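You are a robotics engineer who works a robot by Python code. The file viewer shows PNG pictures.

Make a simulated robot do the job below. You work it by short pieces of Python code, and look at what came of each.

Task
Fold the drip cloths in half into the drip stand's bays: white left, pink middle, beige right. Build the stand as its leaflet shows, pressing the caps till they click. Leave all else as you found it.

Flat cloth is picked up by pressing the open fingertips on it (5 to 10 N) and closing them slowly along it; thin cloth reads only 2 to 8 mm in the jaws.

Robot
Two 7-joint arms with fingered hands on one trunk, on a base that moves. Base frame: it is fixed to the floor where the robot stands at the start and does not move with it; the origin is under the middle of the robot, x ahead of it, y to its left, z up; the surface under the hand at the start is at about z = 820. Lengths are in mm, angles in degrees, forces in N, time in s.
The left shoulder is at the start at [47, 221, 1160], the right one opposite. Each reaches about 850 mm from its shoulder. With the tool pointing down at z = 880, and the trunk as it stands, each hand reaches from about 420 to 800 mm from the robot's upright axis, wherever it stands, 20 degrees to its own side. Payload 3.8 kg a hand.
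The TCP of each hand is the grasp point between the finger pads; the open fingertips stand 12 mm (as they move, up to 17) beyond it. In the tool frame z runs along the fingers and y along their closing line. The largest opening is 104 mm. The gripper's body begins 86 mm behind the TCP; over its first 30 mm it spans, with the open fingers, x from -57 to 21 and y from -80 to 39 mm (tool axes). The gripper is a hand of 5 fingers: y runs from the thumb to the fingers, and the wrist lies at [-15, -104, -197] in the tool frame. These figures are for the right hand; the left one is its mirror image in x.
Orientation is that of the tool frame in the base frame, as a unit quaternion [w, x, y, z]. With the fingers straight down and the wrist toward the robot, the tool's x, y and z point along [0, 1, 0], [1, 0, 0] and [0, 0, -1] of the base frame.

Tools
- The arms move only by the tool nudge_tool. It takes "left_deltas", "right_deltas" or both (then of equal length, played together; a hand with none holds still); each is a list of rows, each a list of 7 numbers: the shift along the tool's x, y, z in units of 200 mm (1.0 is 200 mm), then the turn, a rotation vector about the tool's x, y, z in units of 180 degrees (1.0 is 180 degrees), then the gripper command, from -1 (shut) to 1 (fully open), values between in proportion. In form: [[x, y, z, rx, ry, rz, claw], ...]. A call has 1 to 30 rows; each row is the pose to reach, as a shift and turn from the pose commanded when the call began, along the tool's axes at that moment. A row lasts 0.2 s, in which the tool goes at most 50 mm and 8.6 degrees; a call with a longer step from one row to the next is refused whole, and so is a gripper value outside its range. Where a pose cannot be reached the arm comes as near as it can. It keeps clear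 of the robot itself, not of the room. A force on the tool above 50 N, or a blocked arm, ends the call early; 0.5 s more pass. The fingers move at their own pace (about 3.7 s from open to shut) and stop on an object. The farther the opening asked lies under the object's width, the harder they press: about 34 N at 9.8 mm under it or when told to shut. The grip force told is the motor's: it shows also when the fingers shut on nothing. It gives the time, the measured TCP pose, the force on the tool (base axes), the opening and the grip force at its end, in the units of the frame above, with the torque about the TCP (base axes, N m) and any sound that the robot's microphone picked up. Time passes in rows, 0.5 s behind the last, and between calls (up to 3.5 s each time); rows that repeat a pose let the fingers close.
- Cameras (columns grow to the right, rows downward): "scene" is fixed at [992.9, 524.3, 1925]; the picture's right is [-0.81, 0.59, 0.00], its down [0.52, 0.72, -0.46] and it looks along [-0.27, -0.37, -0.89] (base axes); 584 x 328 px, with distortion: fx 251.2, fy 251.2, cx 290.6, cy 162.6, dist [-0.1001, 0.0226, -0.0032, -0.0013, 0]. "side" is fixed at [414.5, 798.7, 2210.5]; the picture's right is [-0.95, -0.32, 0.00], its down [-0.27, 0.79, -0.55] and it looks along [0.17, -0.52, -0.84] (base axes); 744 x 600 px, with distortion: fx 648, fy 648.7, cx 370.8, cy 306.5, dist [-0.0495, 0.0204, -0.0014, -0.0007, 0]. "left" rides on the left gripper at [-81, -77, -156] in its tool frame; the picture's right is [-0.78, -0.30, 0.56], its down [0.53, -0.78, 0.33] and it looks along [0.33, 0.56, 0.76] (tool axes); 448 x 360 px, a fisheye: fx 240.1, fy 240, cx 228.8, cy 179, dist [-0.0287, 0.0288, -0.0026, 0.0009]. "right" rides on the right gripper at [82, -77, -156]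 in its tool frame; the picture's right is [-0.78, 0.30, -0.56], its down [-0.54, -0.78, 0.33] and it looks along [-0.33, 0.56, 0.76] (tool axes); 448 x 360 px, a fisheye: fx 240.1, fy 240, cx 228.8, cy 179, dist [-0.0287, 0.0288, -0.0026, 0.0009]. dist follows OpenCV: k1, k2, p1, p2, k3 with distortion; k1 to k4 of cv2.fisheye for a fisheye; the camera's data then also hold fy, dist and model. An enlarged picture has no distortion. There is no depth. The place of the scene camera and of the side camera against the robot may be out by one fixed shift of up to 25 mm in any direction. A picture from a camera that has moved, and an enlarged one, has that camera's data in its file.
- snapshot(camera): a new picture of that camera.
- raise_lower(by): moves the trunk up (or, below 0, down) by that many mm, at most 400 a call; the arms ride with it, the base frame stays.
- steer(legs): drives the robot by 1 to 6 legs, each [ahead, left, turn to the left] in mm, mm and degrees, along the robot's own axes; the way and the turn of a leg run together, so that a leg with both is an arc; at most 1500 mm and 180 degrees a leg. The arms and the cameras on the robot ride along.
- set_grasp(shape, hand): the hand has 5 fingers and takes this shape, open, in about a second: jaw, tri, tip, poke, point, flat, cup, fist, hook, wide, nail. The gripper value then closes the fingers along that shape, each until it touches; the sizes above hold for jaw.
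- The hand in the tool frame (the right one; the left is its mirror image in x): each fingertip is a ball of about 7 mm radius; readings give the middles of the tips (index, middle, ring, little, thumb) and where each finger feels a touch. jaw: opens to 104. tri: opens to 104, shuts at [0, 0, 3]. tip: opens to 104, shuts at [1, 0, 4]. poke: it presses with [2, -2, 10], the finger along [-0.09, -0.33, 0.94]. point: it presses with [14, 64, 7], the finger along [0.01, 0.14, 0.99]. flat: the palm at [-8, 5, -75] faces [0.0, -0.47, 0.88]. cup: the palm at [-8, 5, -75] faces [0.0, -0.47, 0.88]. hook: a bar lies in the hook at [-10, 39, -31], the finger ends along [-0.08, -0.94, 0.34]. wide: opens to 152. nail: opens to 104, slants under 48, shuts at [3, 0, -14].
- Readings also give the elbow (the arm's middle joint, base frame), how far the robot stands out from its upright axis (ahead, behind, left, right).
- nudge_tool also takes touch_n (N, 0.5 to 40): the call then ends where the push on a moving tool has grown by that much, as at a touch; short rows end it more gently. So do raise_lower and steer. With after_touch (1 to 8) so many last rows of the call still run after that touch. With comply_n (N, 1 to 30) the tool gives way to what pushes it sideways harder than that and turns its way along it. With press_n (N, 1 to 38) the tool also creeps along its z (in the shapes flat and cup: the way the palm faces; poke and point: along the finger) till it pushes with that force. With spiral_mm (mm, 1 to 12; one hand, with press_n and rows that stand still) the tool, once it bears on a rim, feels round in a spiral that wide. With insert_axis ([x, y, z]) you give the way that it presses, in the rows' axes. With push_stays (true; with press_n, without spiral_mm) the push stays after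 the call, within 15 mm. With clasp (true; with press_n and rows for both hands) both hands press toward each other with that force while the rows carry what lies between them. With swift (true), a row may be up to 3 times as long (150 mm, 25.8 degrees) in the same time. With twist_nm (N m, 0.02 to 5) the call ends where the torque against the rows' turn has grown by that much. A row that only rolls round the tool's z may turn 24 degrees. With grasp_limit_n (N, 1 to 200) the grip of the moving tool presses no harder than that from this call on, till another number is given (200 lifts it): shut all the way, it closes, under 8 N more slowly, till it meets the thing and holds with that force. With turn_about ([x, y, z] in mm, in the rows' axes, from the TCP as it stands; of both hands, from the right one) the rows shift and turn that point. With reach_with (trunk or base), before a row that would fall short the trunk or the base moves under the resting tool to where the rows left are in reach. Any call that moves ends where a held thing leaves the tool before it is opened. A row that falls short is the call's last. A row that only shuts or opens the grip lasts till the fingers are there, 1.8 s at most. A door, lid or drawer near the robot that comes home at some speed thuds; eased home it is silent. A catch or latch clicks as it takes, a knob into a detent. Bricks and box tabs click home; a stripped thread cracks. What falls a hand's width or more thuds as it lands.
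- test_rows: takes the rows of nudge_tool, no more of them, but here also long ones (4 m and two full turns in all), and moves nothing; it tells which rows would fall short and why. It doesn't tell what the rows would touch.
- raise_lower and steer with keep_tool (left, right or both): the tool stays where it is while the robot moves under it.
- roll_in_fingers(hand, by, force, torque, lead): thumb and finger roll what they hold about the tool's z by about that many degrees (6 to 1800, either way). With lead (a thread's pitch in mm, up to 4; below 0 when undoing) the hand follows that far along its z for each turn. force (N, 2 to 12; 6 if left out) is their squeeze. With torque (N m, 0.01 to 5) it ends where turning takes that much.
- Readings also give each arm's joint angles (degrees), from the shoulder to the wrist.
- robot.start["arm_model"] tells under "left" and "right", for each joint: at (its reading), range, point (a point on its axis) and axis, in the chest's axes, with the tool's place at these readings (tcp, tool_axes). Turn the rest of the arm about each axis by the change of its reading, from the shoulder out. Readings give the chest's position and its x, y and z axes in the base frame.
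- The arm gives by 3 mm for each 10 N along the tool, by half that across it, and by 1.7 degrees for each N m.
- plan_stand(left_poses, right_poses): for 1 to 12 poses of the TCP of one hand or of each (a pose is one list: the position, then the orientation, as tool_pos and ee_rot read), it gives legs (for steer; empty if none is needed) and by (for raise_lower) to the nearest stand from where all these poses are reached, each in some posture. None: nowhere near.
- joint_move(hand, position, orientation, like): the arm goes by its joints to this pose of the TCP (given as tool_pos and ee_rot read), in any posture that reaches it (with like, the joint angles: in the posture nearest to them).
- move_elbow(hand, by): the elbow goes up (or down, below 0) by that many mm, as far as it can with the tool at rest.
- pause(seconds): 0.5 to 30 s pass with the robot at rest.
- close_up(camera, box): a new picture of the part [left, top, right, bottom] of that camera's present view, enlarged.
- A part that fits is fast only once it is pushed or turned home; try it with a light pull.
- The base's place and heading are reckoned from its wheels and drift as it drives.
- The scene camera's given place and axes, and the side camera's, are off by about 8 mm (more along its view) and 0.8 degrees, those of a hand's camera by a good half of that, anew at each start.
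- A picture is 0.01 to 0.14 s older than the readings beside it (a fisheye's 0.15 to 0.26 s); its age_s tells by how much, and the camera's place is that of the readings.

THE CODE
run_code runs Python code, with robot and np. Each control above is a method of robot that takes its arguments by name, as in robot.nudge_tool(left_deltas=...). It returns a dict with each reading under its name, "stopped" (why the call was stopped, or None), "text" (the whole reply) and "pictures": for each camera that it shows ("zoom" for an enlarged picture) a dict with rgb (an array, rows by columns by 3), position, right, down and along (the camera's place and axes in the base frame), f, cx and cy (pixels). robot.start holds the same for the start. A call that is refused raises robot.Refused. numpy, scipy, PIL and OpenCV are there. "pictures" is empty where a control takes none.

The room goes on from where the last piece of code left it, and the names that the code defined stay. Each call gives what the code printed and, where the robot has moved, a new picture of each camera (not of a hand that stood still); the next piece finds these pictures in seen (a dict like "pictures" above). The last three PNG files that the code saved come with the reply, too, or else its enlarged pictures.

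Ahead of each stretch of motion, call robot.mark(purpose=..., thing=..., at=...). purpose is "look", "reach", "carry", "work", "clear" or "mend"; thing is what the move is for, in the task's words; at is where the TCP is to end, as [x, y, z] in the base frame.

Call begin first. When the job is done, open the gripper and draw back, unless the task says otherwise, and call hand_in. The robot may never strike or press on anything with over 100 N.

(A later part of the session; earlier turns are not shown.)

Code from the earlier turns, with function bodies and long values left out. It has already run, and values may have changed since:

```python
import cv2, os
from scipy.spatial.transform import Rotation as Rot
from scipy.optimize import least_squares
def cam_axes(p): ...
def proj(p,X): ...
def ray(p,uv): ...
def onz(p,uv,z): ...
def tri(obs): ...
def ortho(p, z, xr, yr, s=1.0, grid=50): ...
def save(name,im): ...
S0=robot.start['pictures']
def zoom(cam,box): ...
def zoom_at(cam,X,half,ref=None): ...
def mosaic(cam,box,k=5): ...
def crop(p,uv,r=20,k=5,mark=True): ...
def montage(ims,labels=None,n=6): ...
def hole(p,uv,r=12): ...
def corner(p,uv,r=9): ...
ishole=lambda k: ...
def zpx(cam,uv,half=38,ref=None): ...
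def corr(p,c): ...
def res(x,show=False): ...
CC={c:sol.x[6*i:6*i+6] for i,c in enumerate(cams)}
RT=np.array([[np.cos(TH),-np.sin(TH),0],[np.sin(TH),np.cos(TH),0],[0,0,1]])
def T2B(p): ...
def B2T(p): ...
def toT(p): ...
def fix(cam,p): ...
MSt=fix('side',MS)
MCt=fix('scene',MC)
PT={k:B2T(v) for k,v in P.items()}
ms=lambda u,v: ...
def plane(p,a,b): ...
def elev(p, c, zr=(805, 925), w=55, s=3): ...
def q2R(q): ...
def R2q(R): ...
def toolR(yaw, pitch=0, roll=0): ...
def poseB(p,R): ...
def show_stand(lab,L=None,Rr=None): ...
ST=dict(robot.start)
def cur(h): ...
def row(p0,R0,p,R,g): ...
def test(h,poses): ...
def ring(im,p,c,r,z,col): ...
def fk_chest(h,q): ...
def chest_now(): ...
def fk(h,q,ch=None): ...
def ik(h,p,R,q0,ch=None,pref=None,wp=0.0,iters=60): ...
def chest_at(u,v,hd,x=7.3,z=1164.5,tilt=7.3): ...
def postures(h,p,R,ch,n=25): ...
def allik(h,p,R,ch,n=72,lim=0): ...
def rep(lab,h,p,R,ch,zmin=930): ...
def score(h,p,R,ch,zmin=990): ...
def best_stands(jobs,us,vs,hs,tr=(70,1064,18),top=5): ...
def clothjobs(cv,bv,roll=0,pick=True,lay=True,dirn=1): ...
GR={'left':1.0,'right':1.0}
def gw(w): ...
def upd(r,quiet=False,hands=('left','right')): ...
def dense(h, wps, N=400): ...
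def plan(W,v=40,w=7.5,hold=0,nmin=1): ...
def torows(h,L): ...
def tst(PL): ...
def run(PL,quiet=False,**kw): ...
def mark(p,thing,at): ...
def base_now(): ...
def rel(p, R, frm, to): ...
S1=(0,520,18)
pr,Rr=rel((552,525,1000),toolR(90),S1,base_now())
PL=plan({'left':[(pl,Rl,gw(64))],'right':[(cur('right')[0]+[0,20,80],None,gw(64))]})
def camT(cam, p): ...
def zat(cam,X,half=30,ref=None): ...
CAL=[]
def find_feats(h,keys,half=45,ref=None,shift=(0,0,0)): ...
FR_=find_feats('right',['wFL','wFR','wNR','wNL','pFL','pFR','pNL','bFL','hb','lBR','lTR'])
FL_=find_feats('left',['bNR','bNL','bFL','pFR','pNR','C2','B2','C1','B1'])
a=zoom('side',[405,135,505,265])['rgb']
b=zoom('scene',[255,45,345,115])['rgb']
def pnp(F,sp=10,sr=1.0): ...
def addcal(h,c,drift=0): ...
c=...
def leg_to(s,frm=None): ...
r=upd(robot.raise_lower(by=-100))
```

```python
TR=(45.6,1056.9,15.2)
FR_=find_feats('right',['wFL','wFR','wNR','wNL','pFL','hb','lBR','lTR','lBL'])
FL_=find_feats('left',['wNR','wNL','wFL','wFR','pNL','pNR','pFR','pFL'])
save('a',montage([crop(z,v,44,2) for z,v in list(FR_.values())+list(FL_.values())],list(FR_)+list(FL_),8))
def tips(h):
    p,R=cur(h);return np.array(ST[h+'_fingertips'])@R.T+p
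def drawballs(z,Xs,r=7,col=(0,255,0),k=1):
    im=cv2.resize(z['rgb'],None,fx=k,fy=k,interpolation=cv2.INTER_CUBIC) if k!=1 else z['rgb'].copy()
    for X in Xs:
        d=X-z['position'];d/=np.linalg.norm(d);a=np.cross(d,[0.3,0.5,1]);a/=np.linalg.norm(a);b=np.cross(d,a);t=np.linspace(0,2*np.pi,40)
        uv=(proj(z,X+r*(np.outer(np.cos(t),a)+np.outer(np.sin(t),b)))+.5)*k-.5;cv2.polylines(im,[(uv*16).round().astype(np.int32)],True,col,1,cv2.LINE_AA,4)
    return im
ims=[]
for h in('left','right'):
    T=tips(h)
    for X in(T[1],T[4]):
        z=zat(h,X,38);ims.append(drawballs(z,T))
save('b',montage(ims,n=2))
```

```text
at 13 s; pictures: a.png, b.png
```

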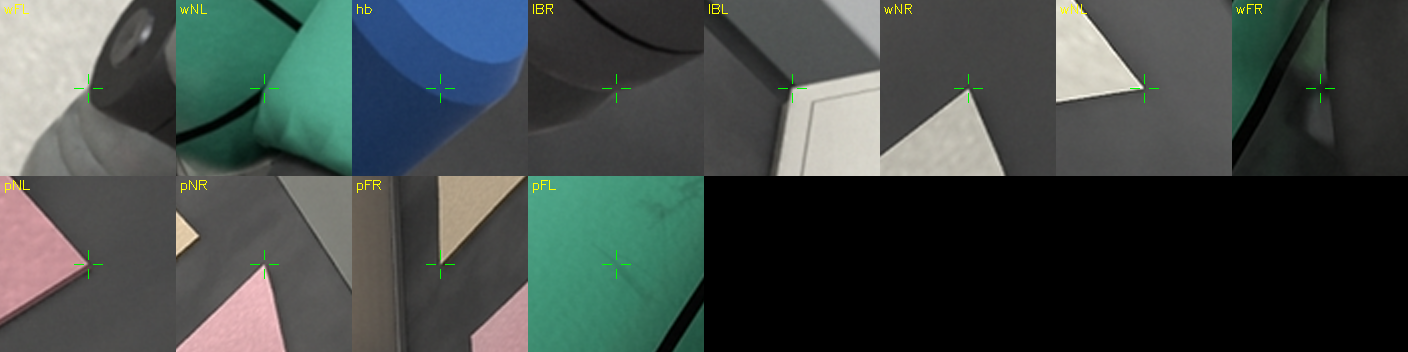

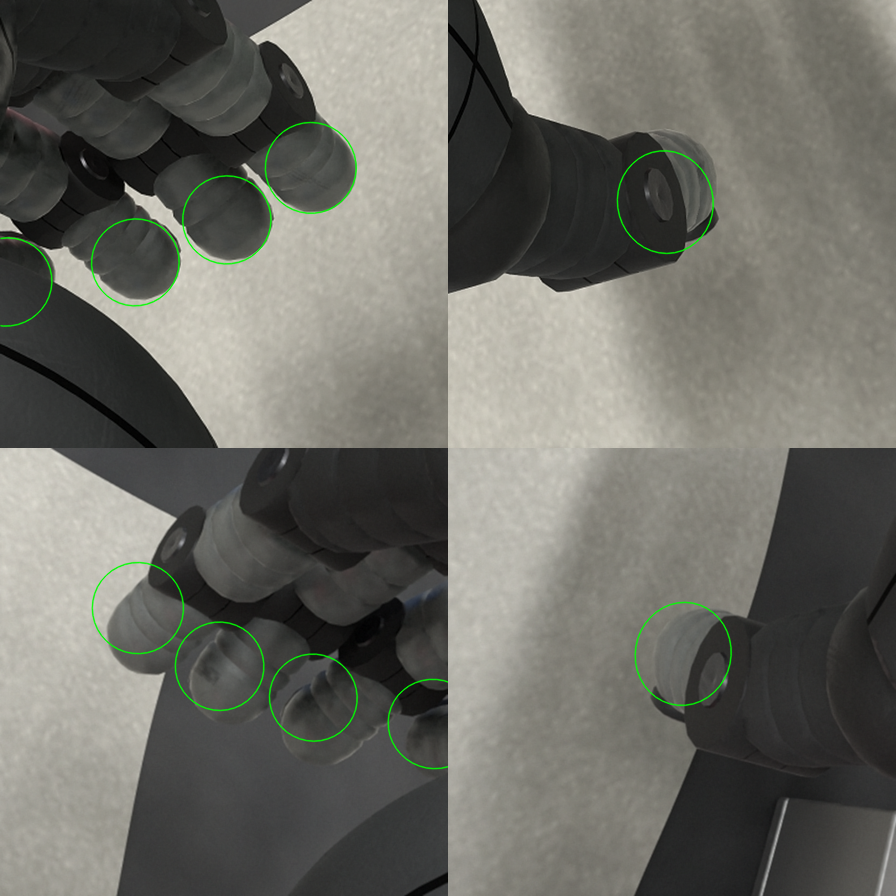

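```python
from scipy.ndimage import map_coordinates
def seg(a,b,step=6,trim=3):
    a=np.array(a,float);b=np.array(b,float);L=np.linalg.norm(b-a);t=(b-a)/L;s=np.linspace(trim,L-trim,max(2,int(L/step)));return a+np.outer(s,t),np.tile(t,(len(s),1))
def circ(c,r,n=40,a0=0,a1=360):
    a=np.radians(np.linspace(a0,a1,n,endpoint=False));return np.c_[c[0]+r*np.cos(a),c[1]+r*np.sin(a),np.full(n,c[2])],np.c_[-np.sin(a),np.cos(a),np.zeros(n)]
def cat(L): return np.vstack([l[0] for l in L]),np.vstack([l[1] for l in L])
def normals(p,X,T):
    uv=proj(p,X);d=proj(p,X+T*0.5)-uv;d/=np.linalg.norm(d,axis=1)[:,None]+1e-9;return uv,np.c_[-d[:,1],d[:,0]]
def prep(p,sg=0.8):
    key='_g%.1f'%sg
    if key not in p: p[key]=cv2.GaussianBlur(np.sqrt(p['rgb'].astype(np.float32))*16,(0,0),sg)
    return p[key]
def samp(G,uv):
    s=uv.shape[:-1];m=uv.reshape(-1,2).astype(np.float32);n=len(m);pad=(-n)%1000;m=np.vstack([m,np.zeros((pad,2),np.float32)]).reshape(-1,1000,2)
    return cv2.remap(G,m[...,0],m[...,1],cv2.INTER_LINEAR,borderMode=cv2.BORDER_REPLICATE).reshape(-1,3)[:n].reshape(*s,3)
def find_edges(p,X,T,rng_,G,thr=4):
    uv,n=normals(p,X,T);s=np.arange(-rng_-1,rng_+1.01,0.5);tn=np.c_[n[:,1],-n[:,0]]
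    pr=sum(samp(G,uv[:,None]+s[None,:,None]*n[:,None]+k*tn[:,None]) for k in(-1.5,0,1.5))/3
    g=np.sqrt(((pr[:,2:]-pr[:,:-2])**2).mean(2));s=s[1:-1];j=(g*np.exp(-0.5*(s/(rng_*1.2))**2)).argmax(1);ok=(j>0)&(j<len(s)-1);j=np.clip(j,1,len(s)-2);i=np.arange(len(j))
    a,b,c=g[i,j-1],g[i,j],g[i,j+1];off=s[j]+0.5*np.clip(0.5*(a-c)/np.minimum(a-2*b+c,-1e-6),-1,1)
    H,W=G.shape[:2];ok&=(b>thr)&(uv[:,0]>4)&(uv[:,0]<W-4)&(uv[:,1]>4)&(uv[:,1]<H-4)
    return uv+off[:,None]*n,n,ok,b
ZT=856.6
ED={}
ED['tray']=cat([seg((631.8,-62.6,ZT),(631.8,489.4,ZT)),seg((975.8,-62.6,ZT),(975.8,489.4,ZT)),seg((631.8,-62.6,ZT),(975.8,-62.6,ZT)),seg((631.8,489.4,ZT),(975.8,489.4,ZT))]
  +[seg((u,a,ZT),(u,b,ZT)) for u in(655.6,952) for a,b in((-51,117),(129,297),(310,478))]+[seg((657,v,ZT-0.6),(951,v,ZT-0.6)) for v in(478.3,309,297.9,128.8,117.7,-51.3)])
ED['table']=cat([seg((319.5,-535.7,815),(319.5,963,815),10),seg((319.5,-535.7,815),(1037.6,-535.7,815),10),seg((319.5,963.5,815),(690,963.5,815),10)])
lTL=PT['lBL']+PT['lTR']-PT['lBR']
ED['leaf']=cat([seg(PT['lBR'],PT['lBL'],10),seg(PT['lBR'],PT['lTR'],10),seg(PT['lBL'],lTL,10),seg(PT['lTR'],lTL,10)])
def barmodel(c,ang,z):
    a=np.radians(ang);e=np.array([np.cos(a),np.sin(a),0]);n=np.array([-e[1],e[0],0]);c=np.array([c[0],c[1],z]);K=[c+172*i*e+18*j*n for i,j in((1,1),(1,-1),(-1,-1),(-1,1))]
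    return cat([seg(K[i],K[(i+1)%4],6) for i in range(4)]+[circ(c+s*160*e,5,10) for s in(1,-1)])
BARS={}
for b in 'ABC':
    c=(PT[b+'1']+PT[b+'2'])/2;d=PT[b+'1']-PT[b+'2'];BARS[b]=(c,np.degrees(np.arctan2(d[1],d[0])))
# cloth outlines from the present fixed cameras
def cloth_outline(k,p):
    C=[PT[k+n] for n in('NL','FL','FR','NR')];X,T=cat([seg(C[i],C[(i+1)%4],8,6) for i in range(4)]);uv,n,ok,b=find_edges(p,X,T,22,prep(p,1.2),6)
    Y=onz(p,uv,816.4);return Y,T,ok
MS2=fix('side',zoom('side',[420,190,590,340]))
for k,p in(('w',MSt),('p',MCt),('b',MS2)):
    Y,T,ok=cloth_outline(k,p);ED[k]=(Y[ok],T[ok]);print(k,ok.sum(),len(ok),'centre',Y[ok].mean(0))
def overlay(p,X,k=1,col=(0,255,0),im=None):
    if im is None: im=cv2.resize(p['rgb'],None,fx=k,fy=k,interpolation=cv2.INTER_CUBIC)
    for u,v in (proj(p,X)+.5)*k-.5:
        if 0<=u<im.shape[1] and 0<=v<im.shape[0]: cv2.circle(im,(int(round(u*8)),int(round(v*8))),9,col,-1,cv2.LINE_AA,3)
    return im
for b in 'ABC': ED[b]=barmodel(BARS[b][0],BARS[b][1],823.8)
X,T=cat(list(ED.values()))
for nm,p in(('side',MSt),('scene',MCt)):
    for k in ED:
        uv,n,ok,b=find_edges(p,*ED[k],4,prep(p,1.0),3);e=((uv-proj(p,ED[k][0]))*n).sum(1)[ok];print(nm,k,ok.sum(),len(ok),np.median(np.abs(e)).round(2) if ok.any() else None,end=' | ')
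    print()
save('a',overlay(MCt,X)[:1300])
```

```text
w 128 128 centre [473.  523.4 816.4]
p 128 128 centre [472.6 213.2 816.4]
b 128 128 centre [472.9 -97.9 816.4]
side tray 743 760 0.23 | side table 210 257 2.88 | side leaf 107 144 0.15 | side w 128 128 0.08 | side p 123 128 0.36 | side b 113 128 0.26 | side A 146 146 0.76 | side B 112 146 1.28 | side C 137 146 0.97 | 
scene tray 744 760 0.28 | scene table 228 257 0.86 | scene leaf 144 144 0.2 | scene w 128 128 0.14 | scene p 128 128 0.04 | scene b 120 128 0.18 | scene A 146 146 0.28 | scene B 136 146 0.8 | scene C 144 146 0.75 |
at 13 s; pictures: a.png
```

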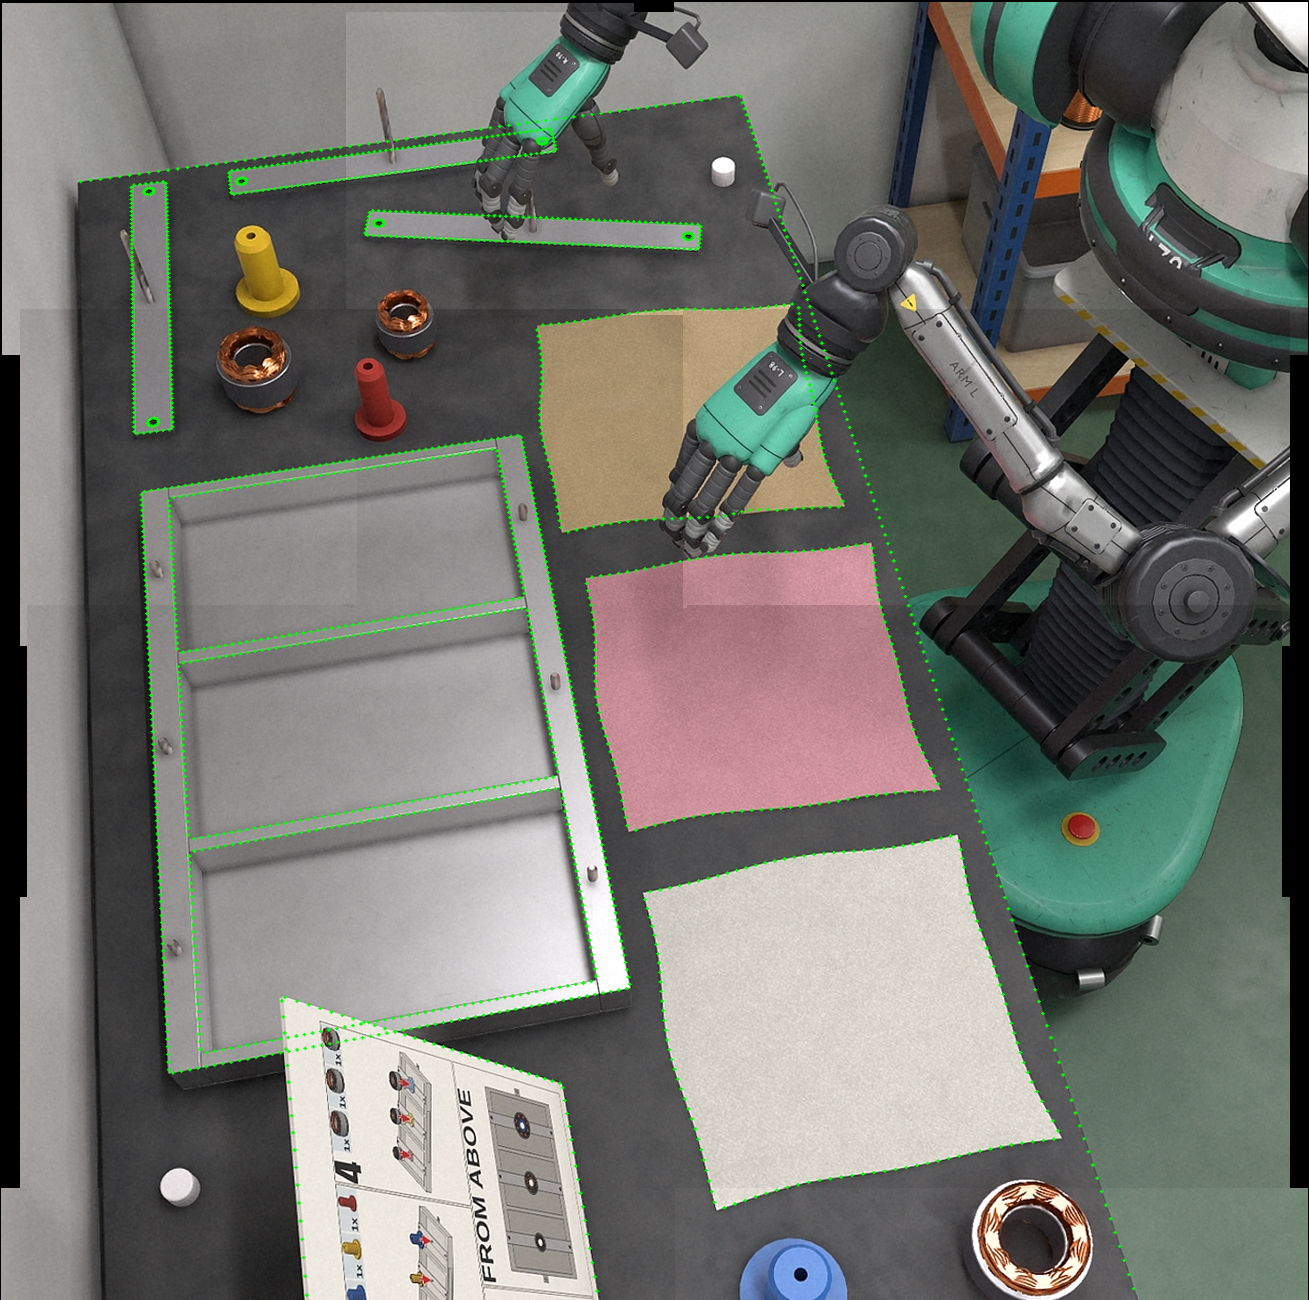

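```python
ED['table']=cat([seg((320.7,-534.8,815),(320.7,963,815),10),seg((320.7,-534.8,815),(1037.6,-534.8,815),10),seg((320.7,963.5,815),(690,963.5,815),10)])
MASK={}
poly=np.array([(285,138),(322,141),(402,222),(448,218),(448,360),(350,360),(350,318),(312,270),(262,297),(212,296),(198,268),(238,244),(258,215),(226,200),(228,166),(262,146)])
for h in('left','right'):
    m=np.ones((360,448),np.uint8);pp=poly.copy()
    if h=='left': pp[:,0]=np.where(pp[:,0]==448,0,456-pp[:,0]);pp[:,1]-=3
    cv2.fillPoly(m,[pp.astype(np.int32)],0);yy,xx=np.mgrid[:360,:448];m[np.hypot(xx-228.8,yy-179)>252]=0;MASK[h]=m
# hand-eye (tool axes): shift mm, turn deg
HE={'left':np.r_[0,0,0,-0.14,-0.44,0.06],'right':np.r_[0,0,0,-0.15,0.05,0.3]}
def he_fit(h,duv,z,X):
    # choose the camera shift across the line of sight so that the point X is seen duv from where the raw model puts it
    p,R=cur(h);target=proj(z,X)[0]+duv
    def rs(t): return np.r_[(proj(corr(z,np.r_[R@t,R@HE[h][3:]]),X)[0]-target),t/20]
    return least_squares(rs,np.zeros(3)).x
for h,duv in(('left',(0,-2)),('right',(14,20))):
    T_=tips(h);z=zat(h,T_[1],38);HE[h][:3]=he_fit(h,np.array(duv),z,T_[1]);print(h,HE[h])
ERR={h:np.zeros(6) for h in('left','right')}   # true = told + ERR (shift at the TCP, turn)
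def handcam(h,p,err=None):
    q=toT(p) if 'T' not in p else p;pt,R=p.get('tool') or cur(h);e=ERR[h] if err is None else err
    q=corr(q,np.r_[R@HE[h][:3],R@HE[h][3:]]);Re=Rot.from_rotvec(np.radians(e[3:])).as_matrix()
    q['position']=pt+Re@(q['position']-pt)+e[:3]
    for k in('right','down','along'): q[k]=Re@q[k]
    return q
def locate(h,keys,coarse=20,show=None,extra=None,sig=(8,0.7),pic=None):
    raw=pic if pic is not None else robot.snapshot(camera=h)['pictures'][h];seen[h]=raw;G=prep(raw,0.8);X,T=cat([ED[k] for k in keys]);e=ERR[h].copy()
    q=handcam(h,raw,e);uv,n=normals(q,X,T);ins=(uv[:,0]>5)&(uv[:,0]<442)&(uv[:,1]>5)&(uv[:,1]<354);ins[ins]=MASK[h][uv[ins,1].astype(int),uv[ins,0].astype(int)]>0
    ins&=np.linalg.norm(X-q['position'],axis=1)<750
    if extra is not None: ins&=extra(X,uv)
    X,T,n=X[ins],T[ins],n[ins];wt=np.clip(np.linalg.norm(proj(q,X+T*6)-proj(q,X),axis=1)/4,0.05,1)
    if coarse:
        G2=prep(raw,1.3);best=[]
        for da in(-1,-.5,0,.5,1):
            for du in np.arange(-coarse,coarse+.1,2):
                for dv in np.arange(-coarse,coarse+.1,2):
                    e2=e+[du,dv,0,0,0,da];u2=proj(handcam(h,raw,e2),X);g=np.sqrt(((samp(G2,u2+n)-samp(G2,u2-n))**2).mean(1));best.append(((np.minimum(g,16)*wt).sum(),e2))
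        e=max(best,key=lambda a:a[0])[1]
    for rg in(4,3,2,2):
        q=handcam(h,raw,e);f,n,ok,b=find_edges(q,X,T,rg,G,3.5);w=np.sqrt(wt*np.minimum(b/12,1))[ok]
        def rs(x): return np.r_[((proj(handcam(h,raw,x),X[ok])-f[ok])*n[ok]).sum(1)*w/0.35,(x[:2]-e[:2])/sig[0],(x[2]-2)/3*2,x[3:5]/0.4*2,(x[5]-e[5])/sig[1]]
        e=least_squares(rs,e,loss='cauchy').x
    r=np.abs(((proj(handcam(h,raw,e),X[ok])-f[ok])*n[ok]).sum(1));ERR[h]=e
    print(h,'err',e[:3],e[3:].round(2).tolist(),'pts',ok.sum(),'/',len(X),'med px',np.median(r).round(2),'true',cur(h)[0]+e[:3])
    im=overlay(handcam(h,raw,e),X,2)
    if show: save(show,im)
    return im
a=locate('left',['w','p','b','tray','table']);b=locate('right',['w','p','tray','leaf','table'])
save('a',montage([a,b],n=2))
```

```text
left [ 1.5 -0.7 -0.3 -0.1 -0.4  0.1]
right [ 3.7  2.1  0.7 -0.1  0.1  0.3]
left err [ 3.9 -3.9 -1.6] [0.08, 0.17, -0.31] pts 446 / 457 med px 0.17 true [394.9 535.4 900.7]
right err [  5.4 -16.6  -0. ] [0.09, -0.53, -0.82] pts 244 / 292 med px 0.31 true [560.  526.6 901.3]
at 13 s; pictures: a.png
```

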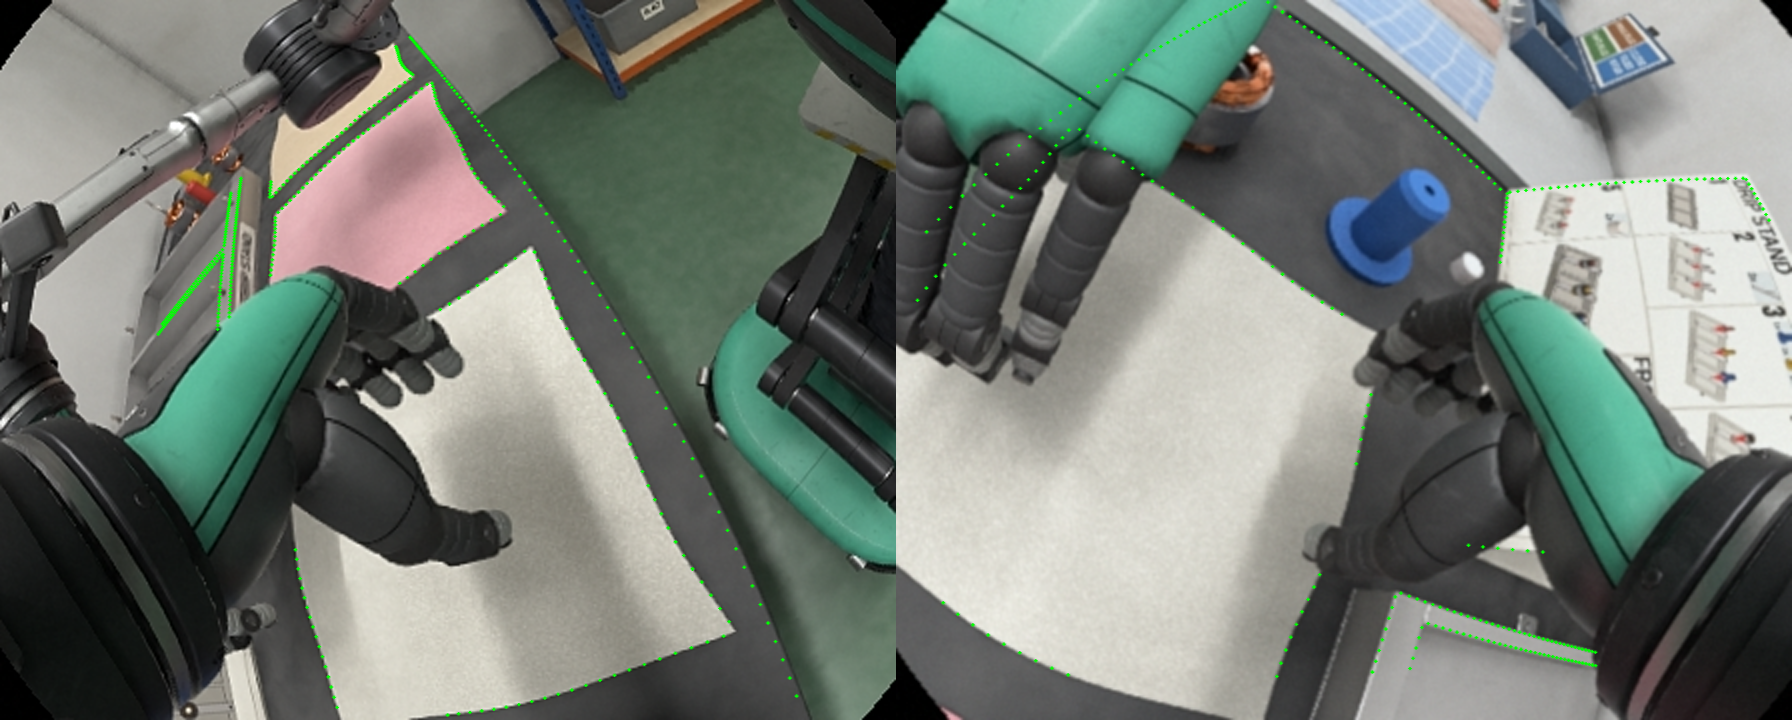

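```python
def true(h):
    p,R=cur(h);return p+ERR[h][:3],Rot.from_rotvec(np.radians(ERR[h][3:])).as_matrix()@R
def ttips(h):
    p,R=true(h);return np.array(ST[h+'_fingertips'])@R.T+p
ims=[]
for h in('left','right'):
    T_=ttips(h)
    for cam,half in(('side',45),('scene',32)):
        z=zat(cam,true(h)[0],half,S0[cam]);ims.append(drawballs(z,T_,k=1 if cam=='side' else 1.27))
save('a',montage(ims,n=2))
```

```text
at 13 s; pictures: a.png
```

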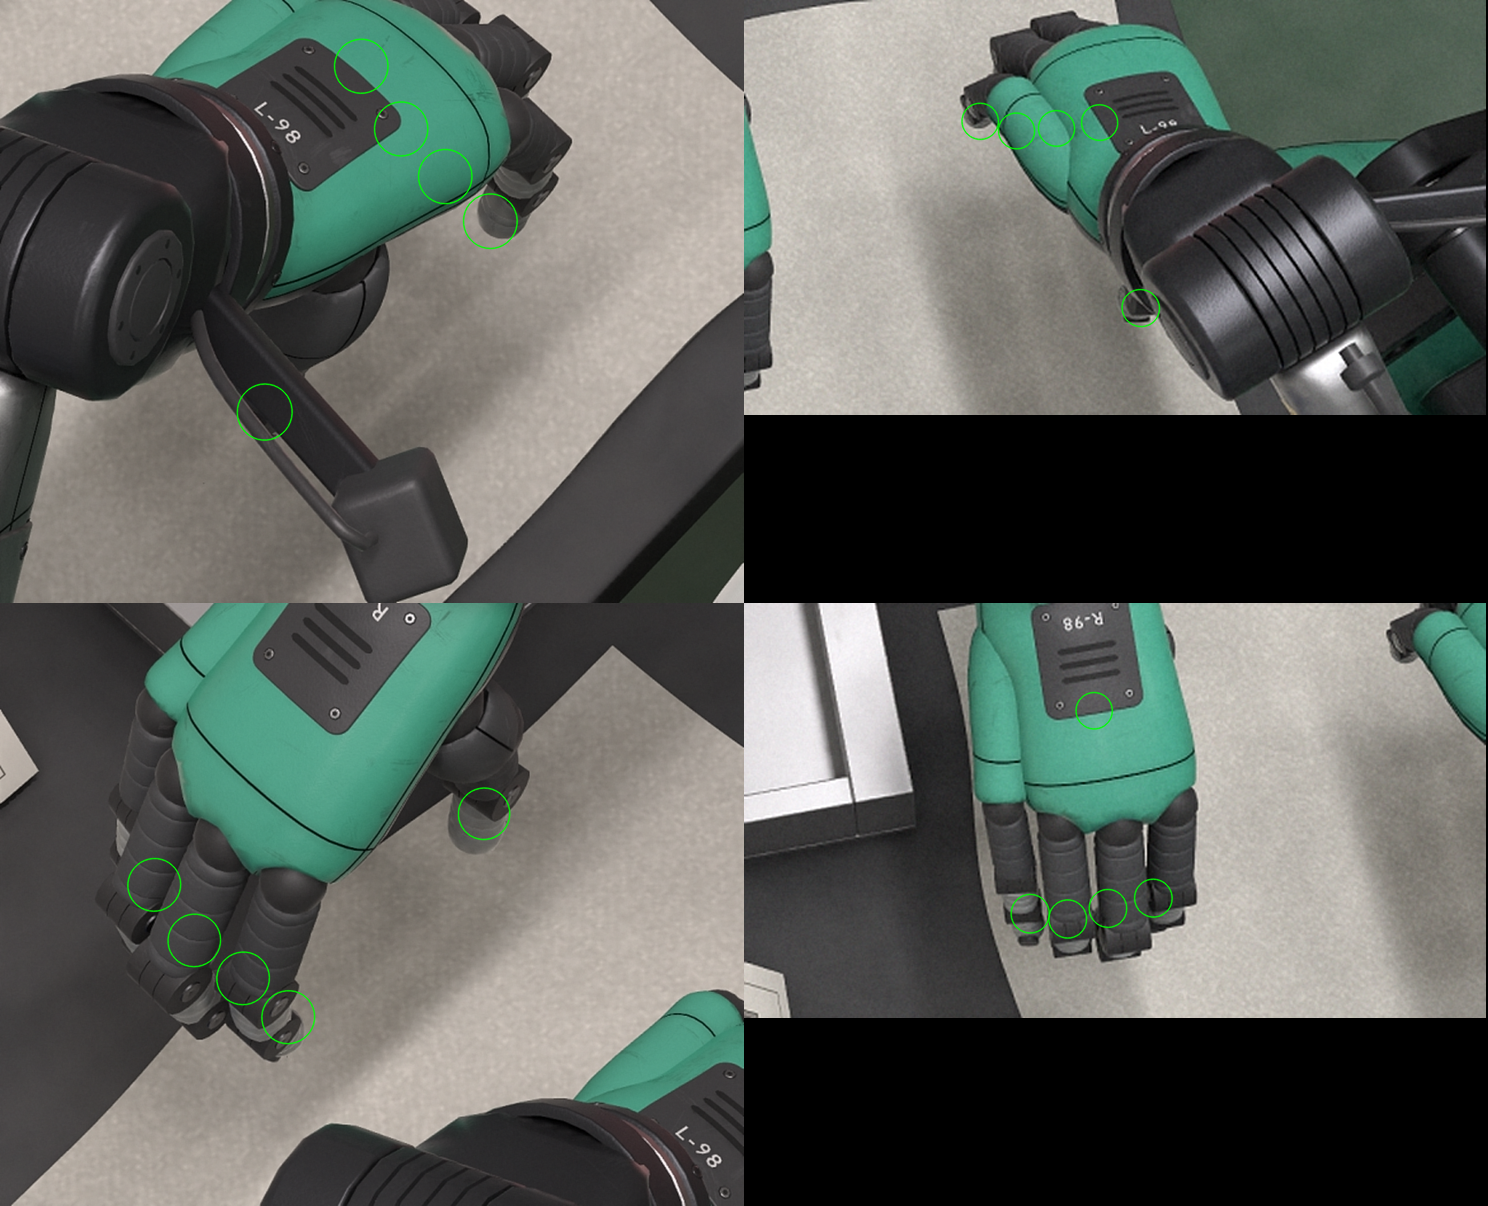

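```python
def he_fit2(h,obs_):
    p,R=cur(h);T_=tips(h);Zs=[(zat(h,T_[i],38),T_[i],np.array(d)) for i,d in obs_]
    def rs(t): return np.r_[np.concatenate([(proj(corr(z,np.r_[R@t,R@HE[h][3:]]),X)[0]-proj(z,X)[0]-d)/3 for z,X,d in Zs]),t/8]
    s=least_squares(rs,np.zeros(3));print(h,s.x,s.fun.round(1));return s.x
HE['left'][:3]=he_fit2('left',[(0,(0,-1)),(2,(0,-5)),(4,(2,-19))])
HE['right'][:3]=he_fit2('right',[(0,(14,20)),(2,(12,22)),(4,(19,8))])
import inspect
def locate(h,keys,coarse=20,show=None,extra=None,sig=(8,0.7),pic=None):
    raw=pic if pic is not None else robot.snapshot(camera=h)['pictures'][h];seen[h]=raw;G=prep(raw,0.8);X,T=cat([ED[k] for k in keys]);e=ERR[h].copy()
    q=handcam(h,raw,e);uv,n=normals(q,X,T);ins=(uv[:,0]>5)&(uv[:,0]<442)&(uv[:,1]>5)&(uv[:,1]<354);ins[ins]=MASK[h][uv[ins,1].astype(int),uv[ins,0].astype(int)]>0
    ins&=np.linalg.norm(X-q['position'],axis=1)<750
    if extra is not None: ins&=extra(X,uv)
    X,T,n=X[ins],T[ins],n[ins];wt=np.clip(np.linalg.norm(proj(q,X+T*6)-proj(q,X),axis=1)/4,0.05,1)
    if coarse:
        G2=prep(raw,1.3);best=[]
        for da in(-1,-.5,0,.5,1):
            for du in np.arange(-coarse,coarse+.1,2):
                for dv in np.arange(-coarse,coarse+.1,2):
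                    e2=e+[du,dv,0,0,0,da];u2=proj(handcam(h,raw,e2),X);g=np.sqrt(((samp(G2,u2+n)-samp(G2,u2-n))**2).mean(1));best.append(((np.minimum(g,16)*wt).sum(),e2))
        e=max(best,key=lambda a:a[0])[1]
    for rg in(4,3,2,2):
        q=handcam(h,raw,e);f,n,ok,b=find_edges(q,X,T,rg,G,3.5);w=np.sqrt(wt*np.minimum(b/12,1))[ok]
        def rs(x): return np.r_[((proj(handcam(h,raw,x),X[ok])-f[ok])*n[ok]).sum(1)*w/0.35,(x[:2]-e[:2])/sig[0],(x[2]+5)/3,x[3:5]/0.4,(x[5]-e[5])/sig[1]]
        e=least_squares(rs,e,loss='cauchy').x
    r=np.abs(((proj(handcam(h,raw,e),X[ok])-f[ok])*n[ok]).sum(1));ERR[h]=e
    print(h,'err',e[:3],e[3:].round(2).tolist(),'pts',ok.sum(),'/',len(X),'med px',np.median(r).round(2),'true',cur(h)[0]+e[:3])
    im=overlay(handcam(h,raw,e),X,2)
    if show: save(show,im)
    return im
for h in ERR: ERR[h][2]=-5
a=locate('left',['w','p','b','tray','table'],8);b=locate('right',['w','p','tray','leaf','table'],8)
ims=[]
for h in('left','right'):
    T_=ttips(h)
    for cam,half in(('side',45),('scene',32)):
        z=zat(cam,true(h)[0],half,S0[cam]);ims.append(drawballs(z,T_,k=1 if cam=='side' else 1.27))
save('a',montage(ims,n=2))
```

```text
left [-0.  -3.6 -4. ] [ 0.3 -0.8  1.3 -0.2 -1.5  0.9 -0.  -0.5 -0.5]
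right [ 5.8 -0.8 -3.6] [ 0.   0.6 -0.9 -1.6  0.7  0.8  0.7 -0.1 -0.4]
left err [ 5.5 -6.7 -5.2] [0.08, 0.18, -0.31] pts 448 / 458 med px 0.17 true [396.5 532.6 897.1]
right err [  7.7 -13.6  -4.4] [0.12, -0.53, -0.79] pts 253 / 302 med px 0.31 true [562.3 529.6 896.9]
at 13 s; pictures: a.png
```

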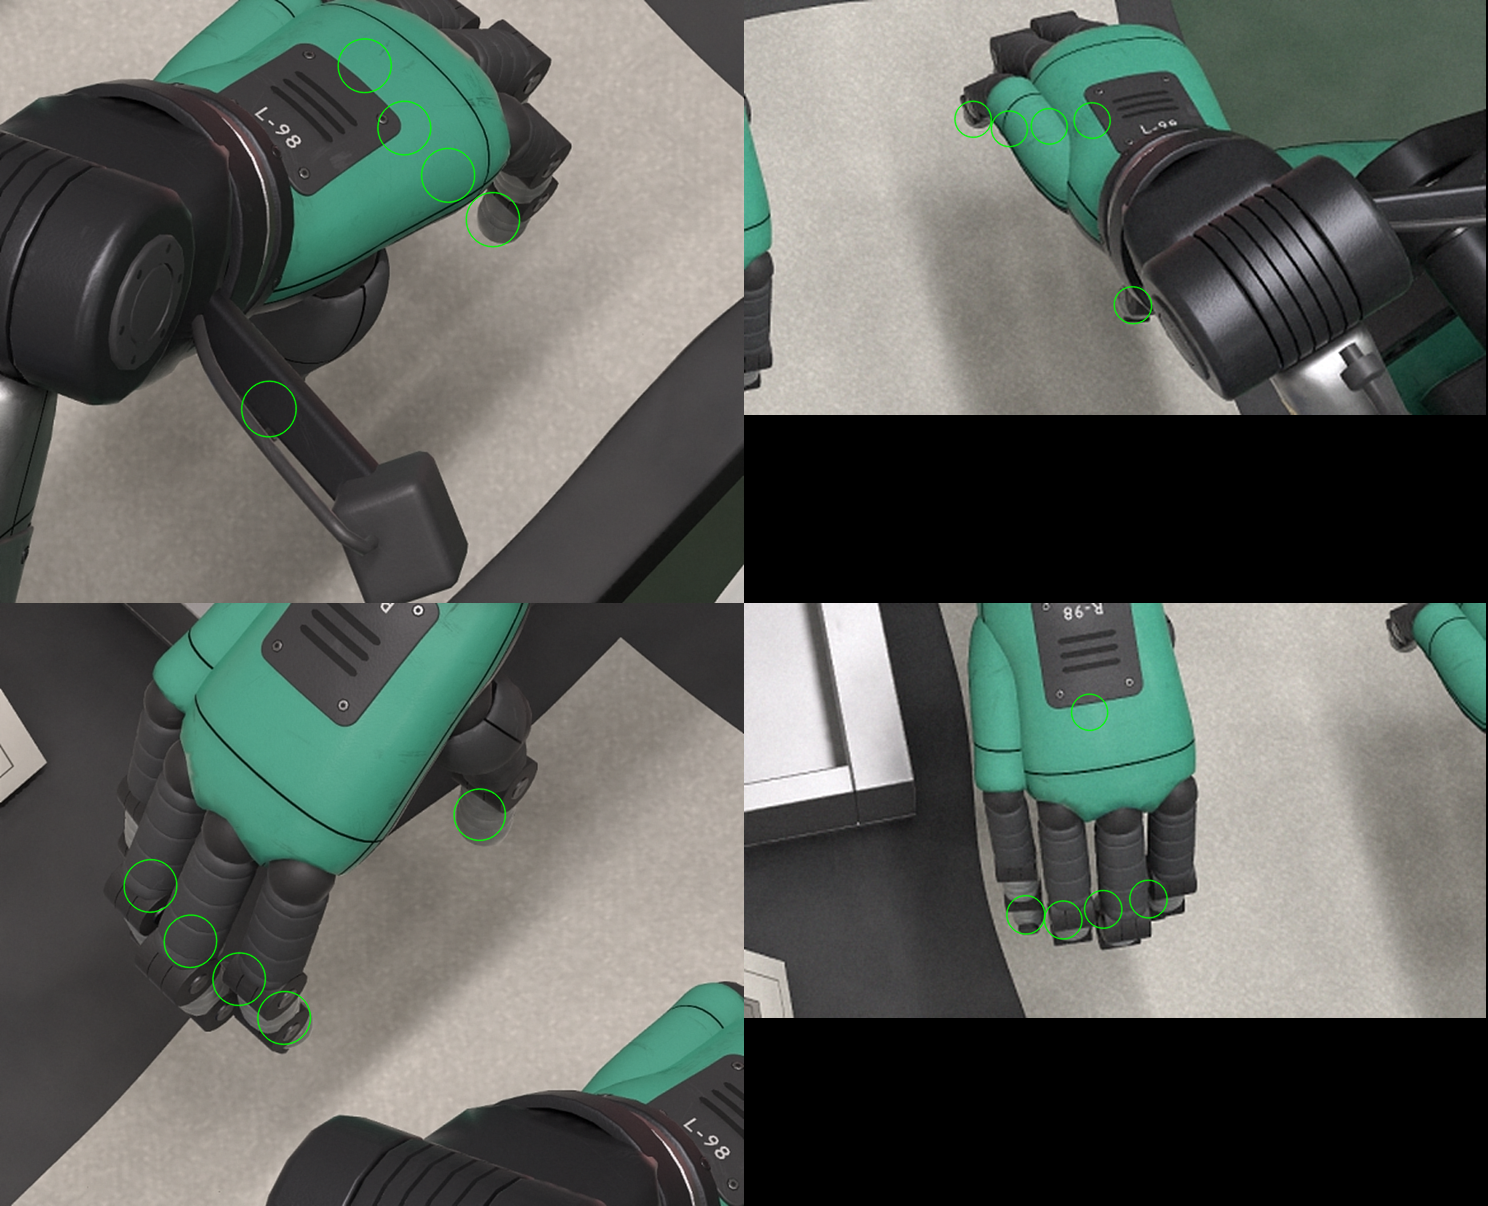

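```python
def told(h,p,R=None):
    return (None if p is None else np.asarray(p,float)-ERR[h][:3]),(None if R is None else Rot.from_rotvec(-np.radians(ERR[h][3:])).as_matrix()@R)
def tplan(W,**k): return plan({h:[(*told(h,p,R),g) for p,R,g in w] for h,w in W.items()},**k)
upd(robot.move_elbow(hand='left',by=170),hands=('left',));upd(robot.move_elbow(hand='right',by=130),hands=('right',))
locate('left',['w','p','b','tray','table'],6);locate('right',['w','p','tray','leaf','table'],6)
PL=tplan({'left':[((379,523.5,836),toolR(-89.6),None)],'right':[((543,524.7,836),toolR(90.4),None)]},v=25)
if tst(PL): run(PL)
a=locate('left',['w','p','b','tray','table'],4);b=locate('right',['w','p','tray','leaf','table'],4);save('a',montage([a,b],n=2))
```

```text
t 14.3 stopped None base [  4.1 528.6] 18.7
  left [391.6 540.3 899.9] yaw -89.1 z [0.001, -0.004, -1.0] F [ 0.2 -0.8 -0.6] w 65.2 gf 0.2 q [111, 23, -87, 108, 112, -59, -26] el [ 251.  936. 1076.]
t 16.2 stopped None base [  4.1 528.6] 18.7
  right [555.  543.1 899.6] yaw 90.7 z [0.001, -0.004, -1.0] F [-4.8  0.1 -1.3] w 65.7 gf 0.1 q [121, 62, -101, 104, 118, -60, -35] el [ 385.  169. 1087.]
left err [ 4.9 -7.1 -3.6] [-0.07, 0.01, -0.3] pts 452 / 462 med px 0.23 true [396.8 533.  896.6]
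right err [  1.5 -11.1  -0.7] [-0.6, -1.23, -1.15] pts 251 / 300 med px 0.4 true [556.5 532.  898.9]
test 4 rows: every row is in reach
t 17.5 stopped None base [  4.1 528.6] 18.7
  left [374.5 530.3 839.9] yaw -89.1 z [0.001, 0.004, -1.0] F [-0.2 -0.4 -0.2] w 65.2 gf 0.0 q [107, 22, -93, 112, 104, -52, -23] el [ 253.  935. 1055.]
  right [542.1 536.  836.6] yaw 91.6 z [-0.021, 0.009, -1.0] F [-4.4  0.  -0.9] w 65.7 gf 0.1 q [114, 64, -102, 107, 116, -54, -39] el [ 380.  159. 1063.]
left err [ 7.2 -8.4 -4.4] [-0.01, -0.11, -0.26] pts 503 / 545 med px 0.31 true [381.7 522.  835.5]
right err [  4.  -12.1  -1.1] [-0.16, -0.46, -1.1] pts 153 / 200 med px 0.32 true [546.1 523.9 835.5]
at 17 s; pictures: scene, right, left, side, a.png
```

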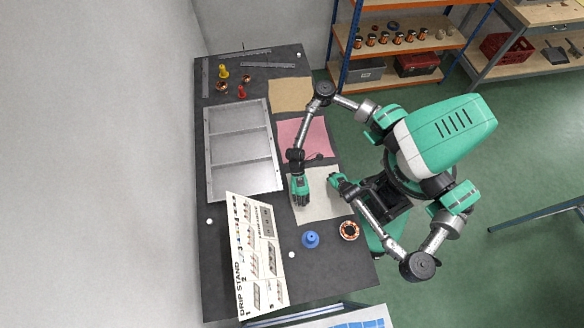

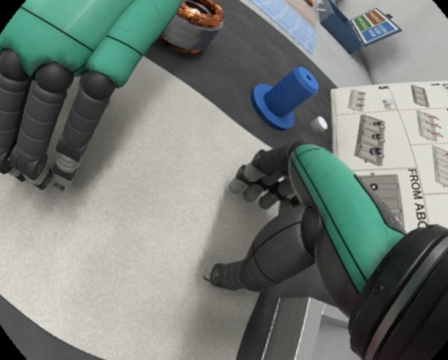

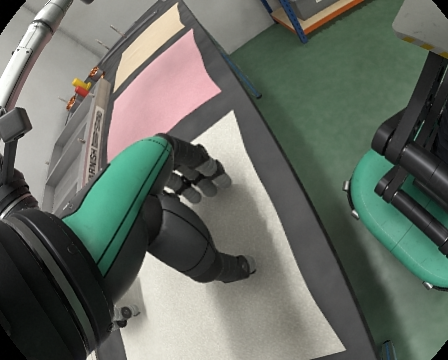

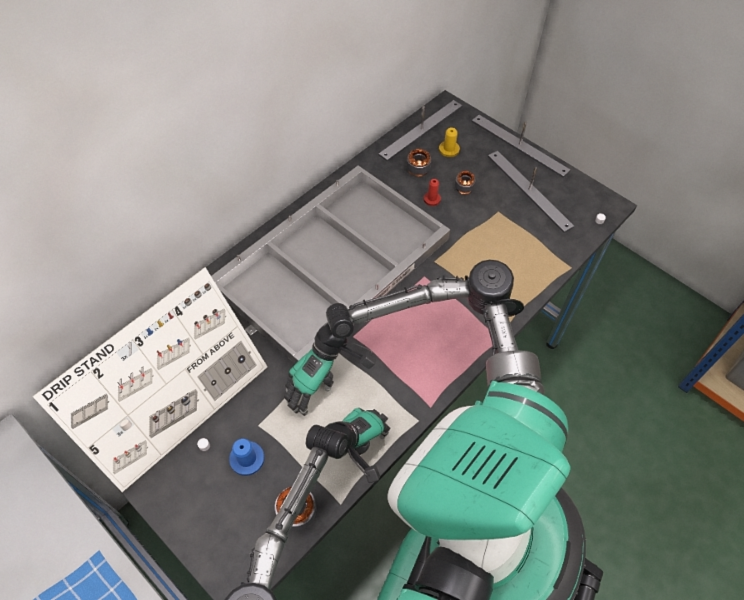

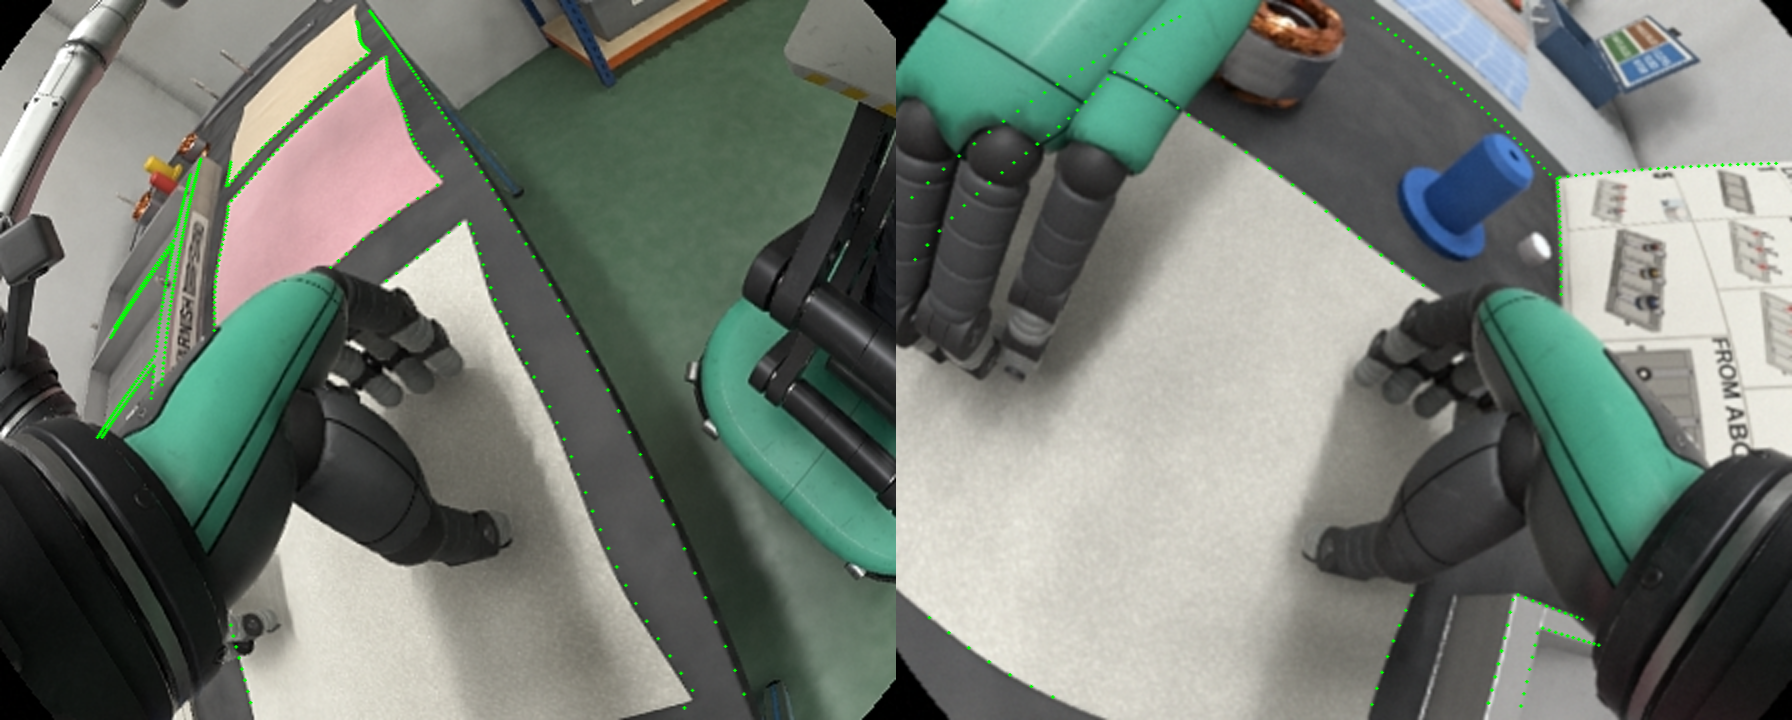

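```python
def pinch_rows(h,target,n0=6,n1=12,n2=3):
    p0,R0=cur(h);p,R=told(h,[target[0],target[1],true(h)[0][2]],target[2]);p[2]=p0[2]
    return [(p,R,GR[h])]*n0+[(p,R,float(g)) for g in np.linspace(GR[h],-1,n1+1)[1:]]+[(p,R,-1.0)]*n2
mark('work','white drip cloth',(381,523.5,826))
PL={'left':pinch_rows('left',(381,523.5,toolR(-89.6))),'right':pinch_rows('right',(545,524.7,toolR(90.4)))}
r=run(PL,press_n=7);print(r['text'])
def look(X,hs=('left','right'),fixed=('side','scene'),half=(70,50),hh=90):
    ims=[]
    for cam,hf in zip(('side','scene'),half):
        if cam in fixed:
            z=zat(cam,np.array(X,float),hf,S0[cam]);ims.append(z['rgb'] if cam=='side' else cv2.resize(z['rgb'],None,fx=1.27,fy=1.27,interpolation=cv2.INTER_CUBIC))
    save('v1',montage(ims,n=2))
    if hs:
        ims=[]
        for h in hs:
            c=(215,215) if h=='left' else (240,215);ims.append(cv2.resize(zoom(h,[c[0]-hh,c[1]-hh,c[0]+hh,c[1]+hh])['rgb'],None,fx=1.4,fy=1.4,interpolation=cv2.INTER_CUBIC))
        save('v2',montage(ims,n=2))
look((470,524,830),half=(90,50))
```

```text
t 26.4 stopped None base [  4.3 528.5] 18.6
  left [374.3 531.2 830.3] yaw -89.0 z [0.006, -0.009, -1.0] F [ 4.2 -0.6  6.4] w 6.8 gf 33.6 q [106, 23, -94, 112, 103, -51, -24] el [ 251.  937. 1047.]
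  right [538.9 537.4 829.3] yaw 91.5 z [-0.016, 0.015, -1.0] F [-9.4 -3.4 11. ] w 5.1 gf 33.8 q [112, 65, -102, 108, 115, -52, -39] el [ 380.  157. 1060.]
time: 26.4
left_tool_pos: [563.9, 323.0, 830.3]
left_ee_rot: [0.005, 0.978, -0.208, 0.002]
left_ft_force: [3.6, -2.3, 6.4]
left_mean force: [-0.7, -1.61, 6.39]
left_wrist_torque: [0.21, -0.04, 0.03]
left_grip_width: 6.8
left_gripper_force: 33.6
left_shape: jaw
left_fingertips: [[-3.8, 13.2, 3.5], [10.7, 7.1, 0.6], [27.8, 7.1, 0.8], [42.7, 7.4, -11.6], [-1.7, 0.8, -1.6]]
left_joint angles: [105.5, 22.8, -93.8, 112.3, 102.9, -51.2, -23.6]
left_elbow: [624.0, 742.9, 1047.0]
right_tool_pos: [715.6, 258.9, 829.3]
right_ee_rot: [-0.006, 0.204, 0.979, 0.009]
right_ft_force: [-10.0, 0.9, 11.0]
right_mean force: [-3.78, 3.12, 6.46]
right_wrist_torque: [-0.01, -0.51, -0.26]
right_grip_width: 5.1
right_gripper_force: 33.8
right_shape: jaw
right_fingertips: [[8.0, 13.1, 3.5], [-11.4, 4.2, 0.9], [-27.5, 6.1, 0.2], [-41.4, 7.6, -11.2], [1.7, 6.2, -4.2]]
right_joint angles: [112.2, 64.6, -102.0, 107.8, 114.8, -52.5, -38.9]
right_elbow: [410.9, -18.1, 1059.9]
left joints allow a turn about the tool's z of: [160.0, -170.0]
right joints allow a turn about the tool's z of: [120.0, -150.0]
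trunk travel left (down, up): [-137.0, 319.0]
robot x, y, heading: [227.5, 477.0, -6.4]
stands out: [580.0, 370.0, 360.0, 540.0]
chest position: [272.6, 472.4, 1057.8]
chest axes: [[0.9595, -0.1054, -0.2611], [0.1092, 0.994, 0.0001], [0.2595, -0.0286, 0.9653]]
at 27 s; pictures: scene, right, left, side, v1.png, v2.png
```

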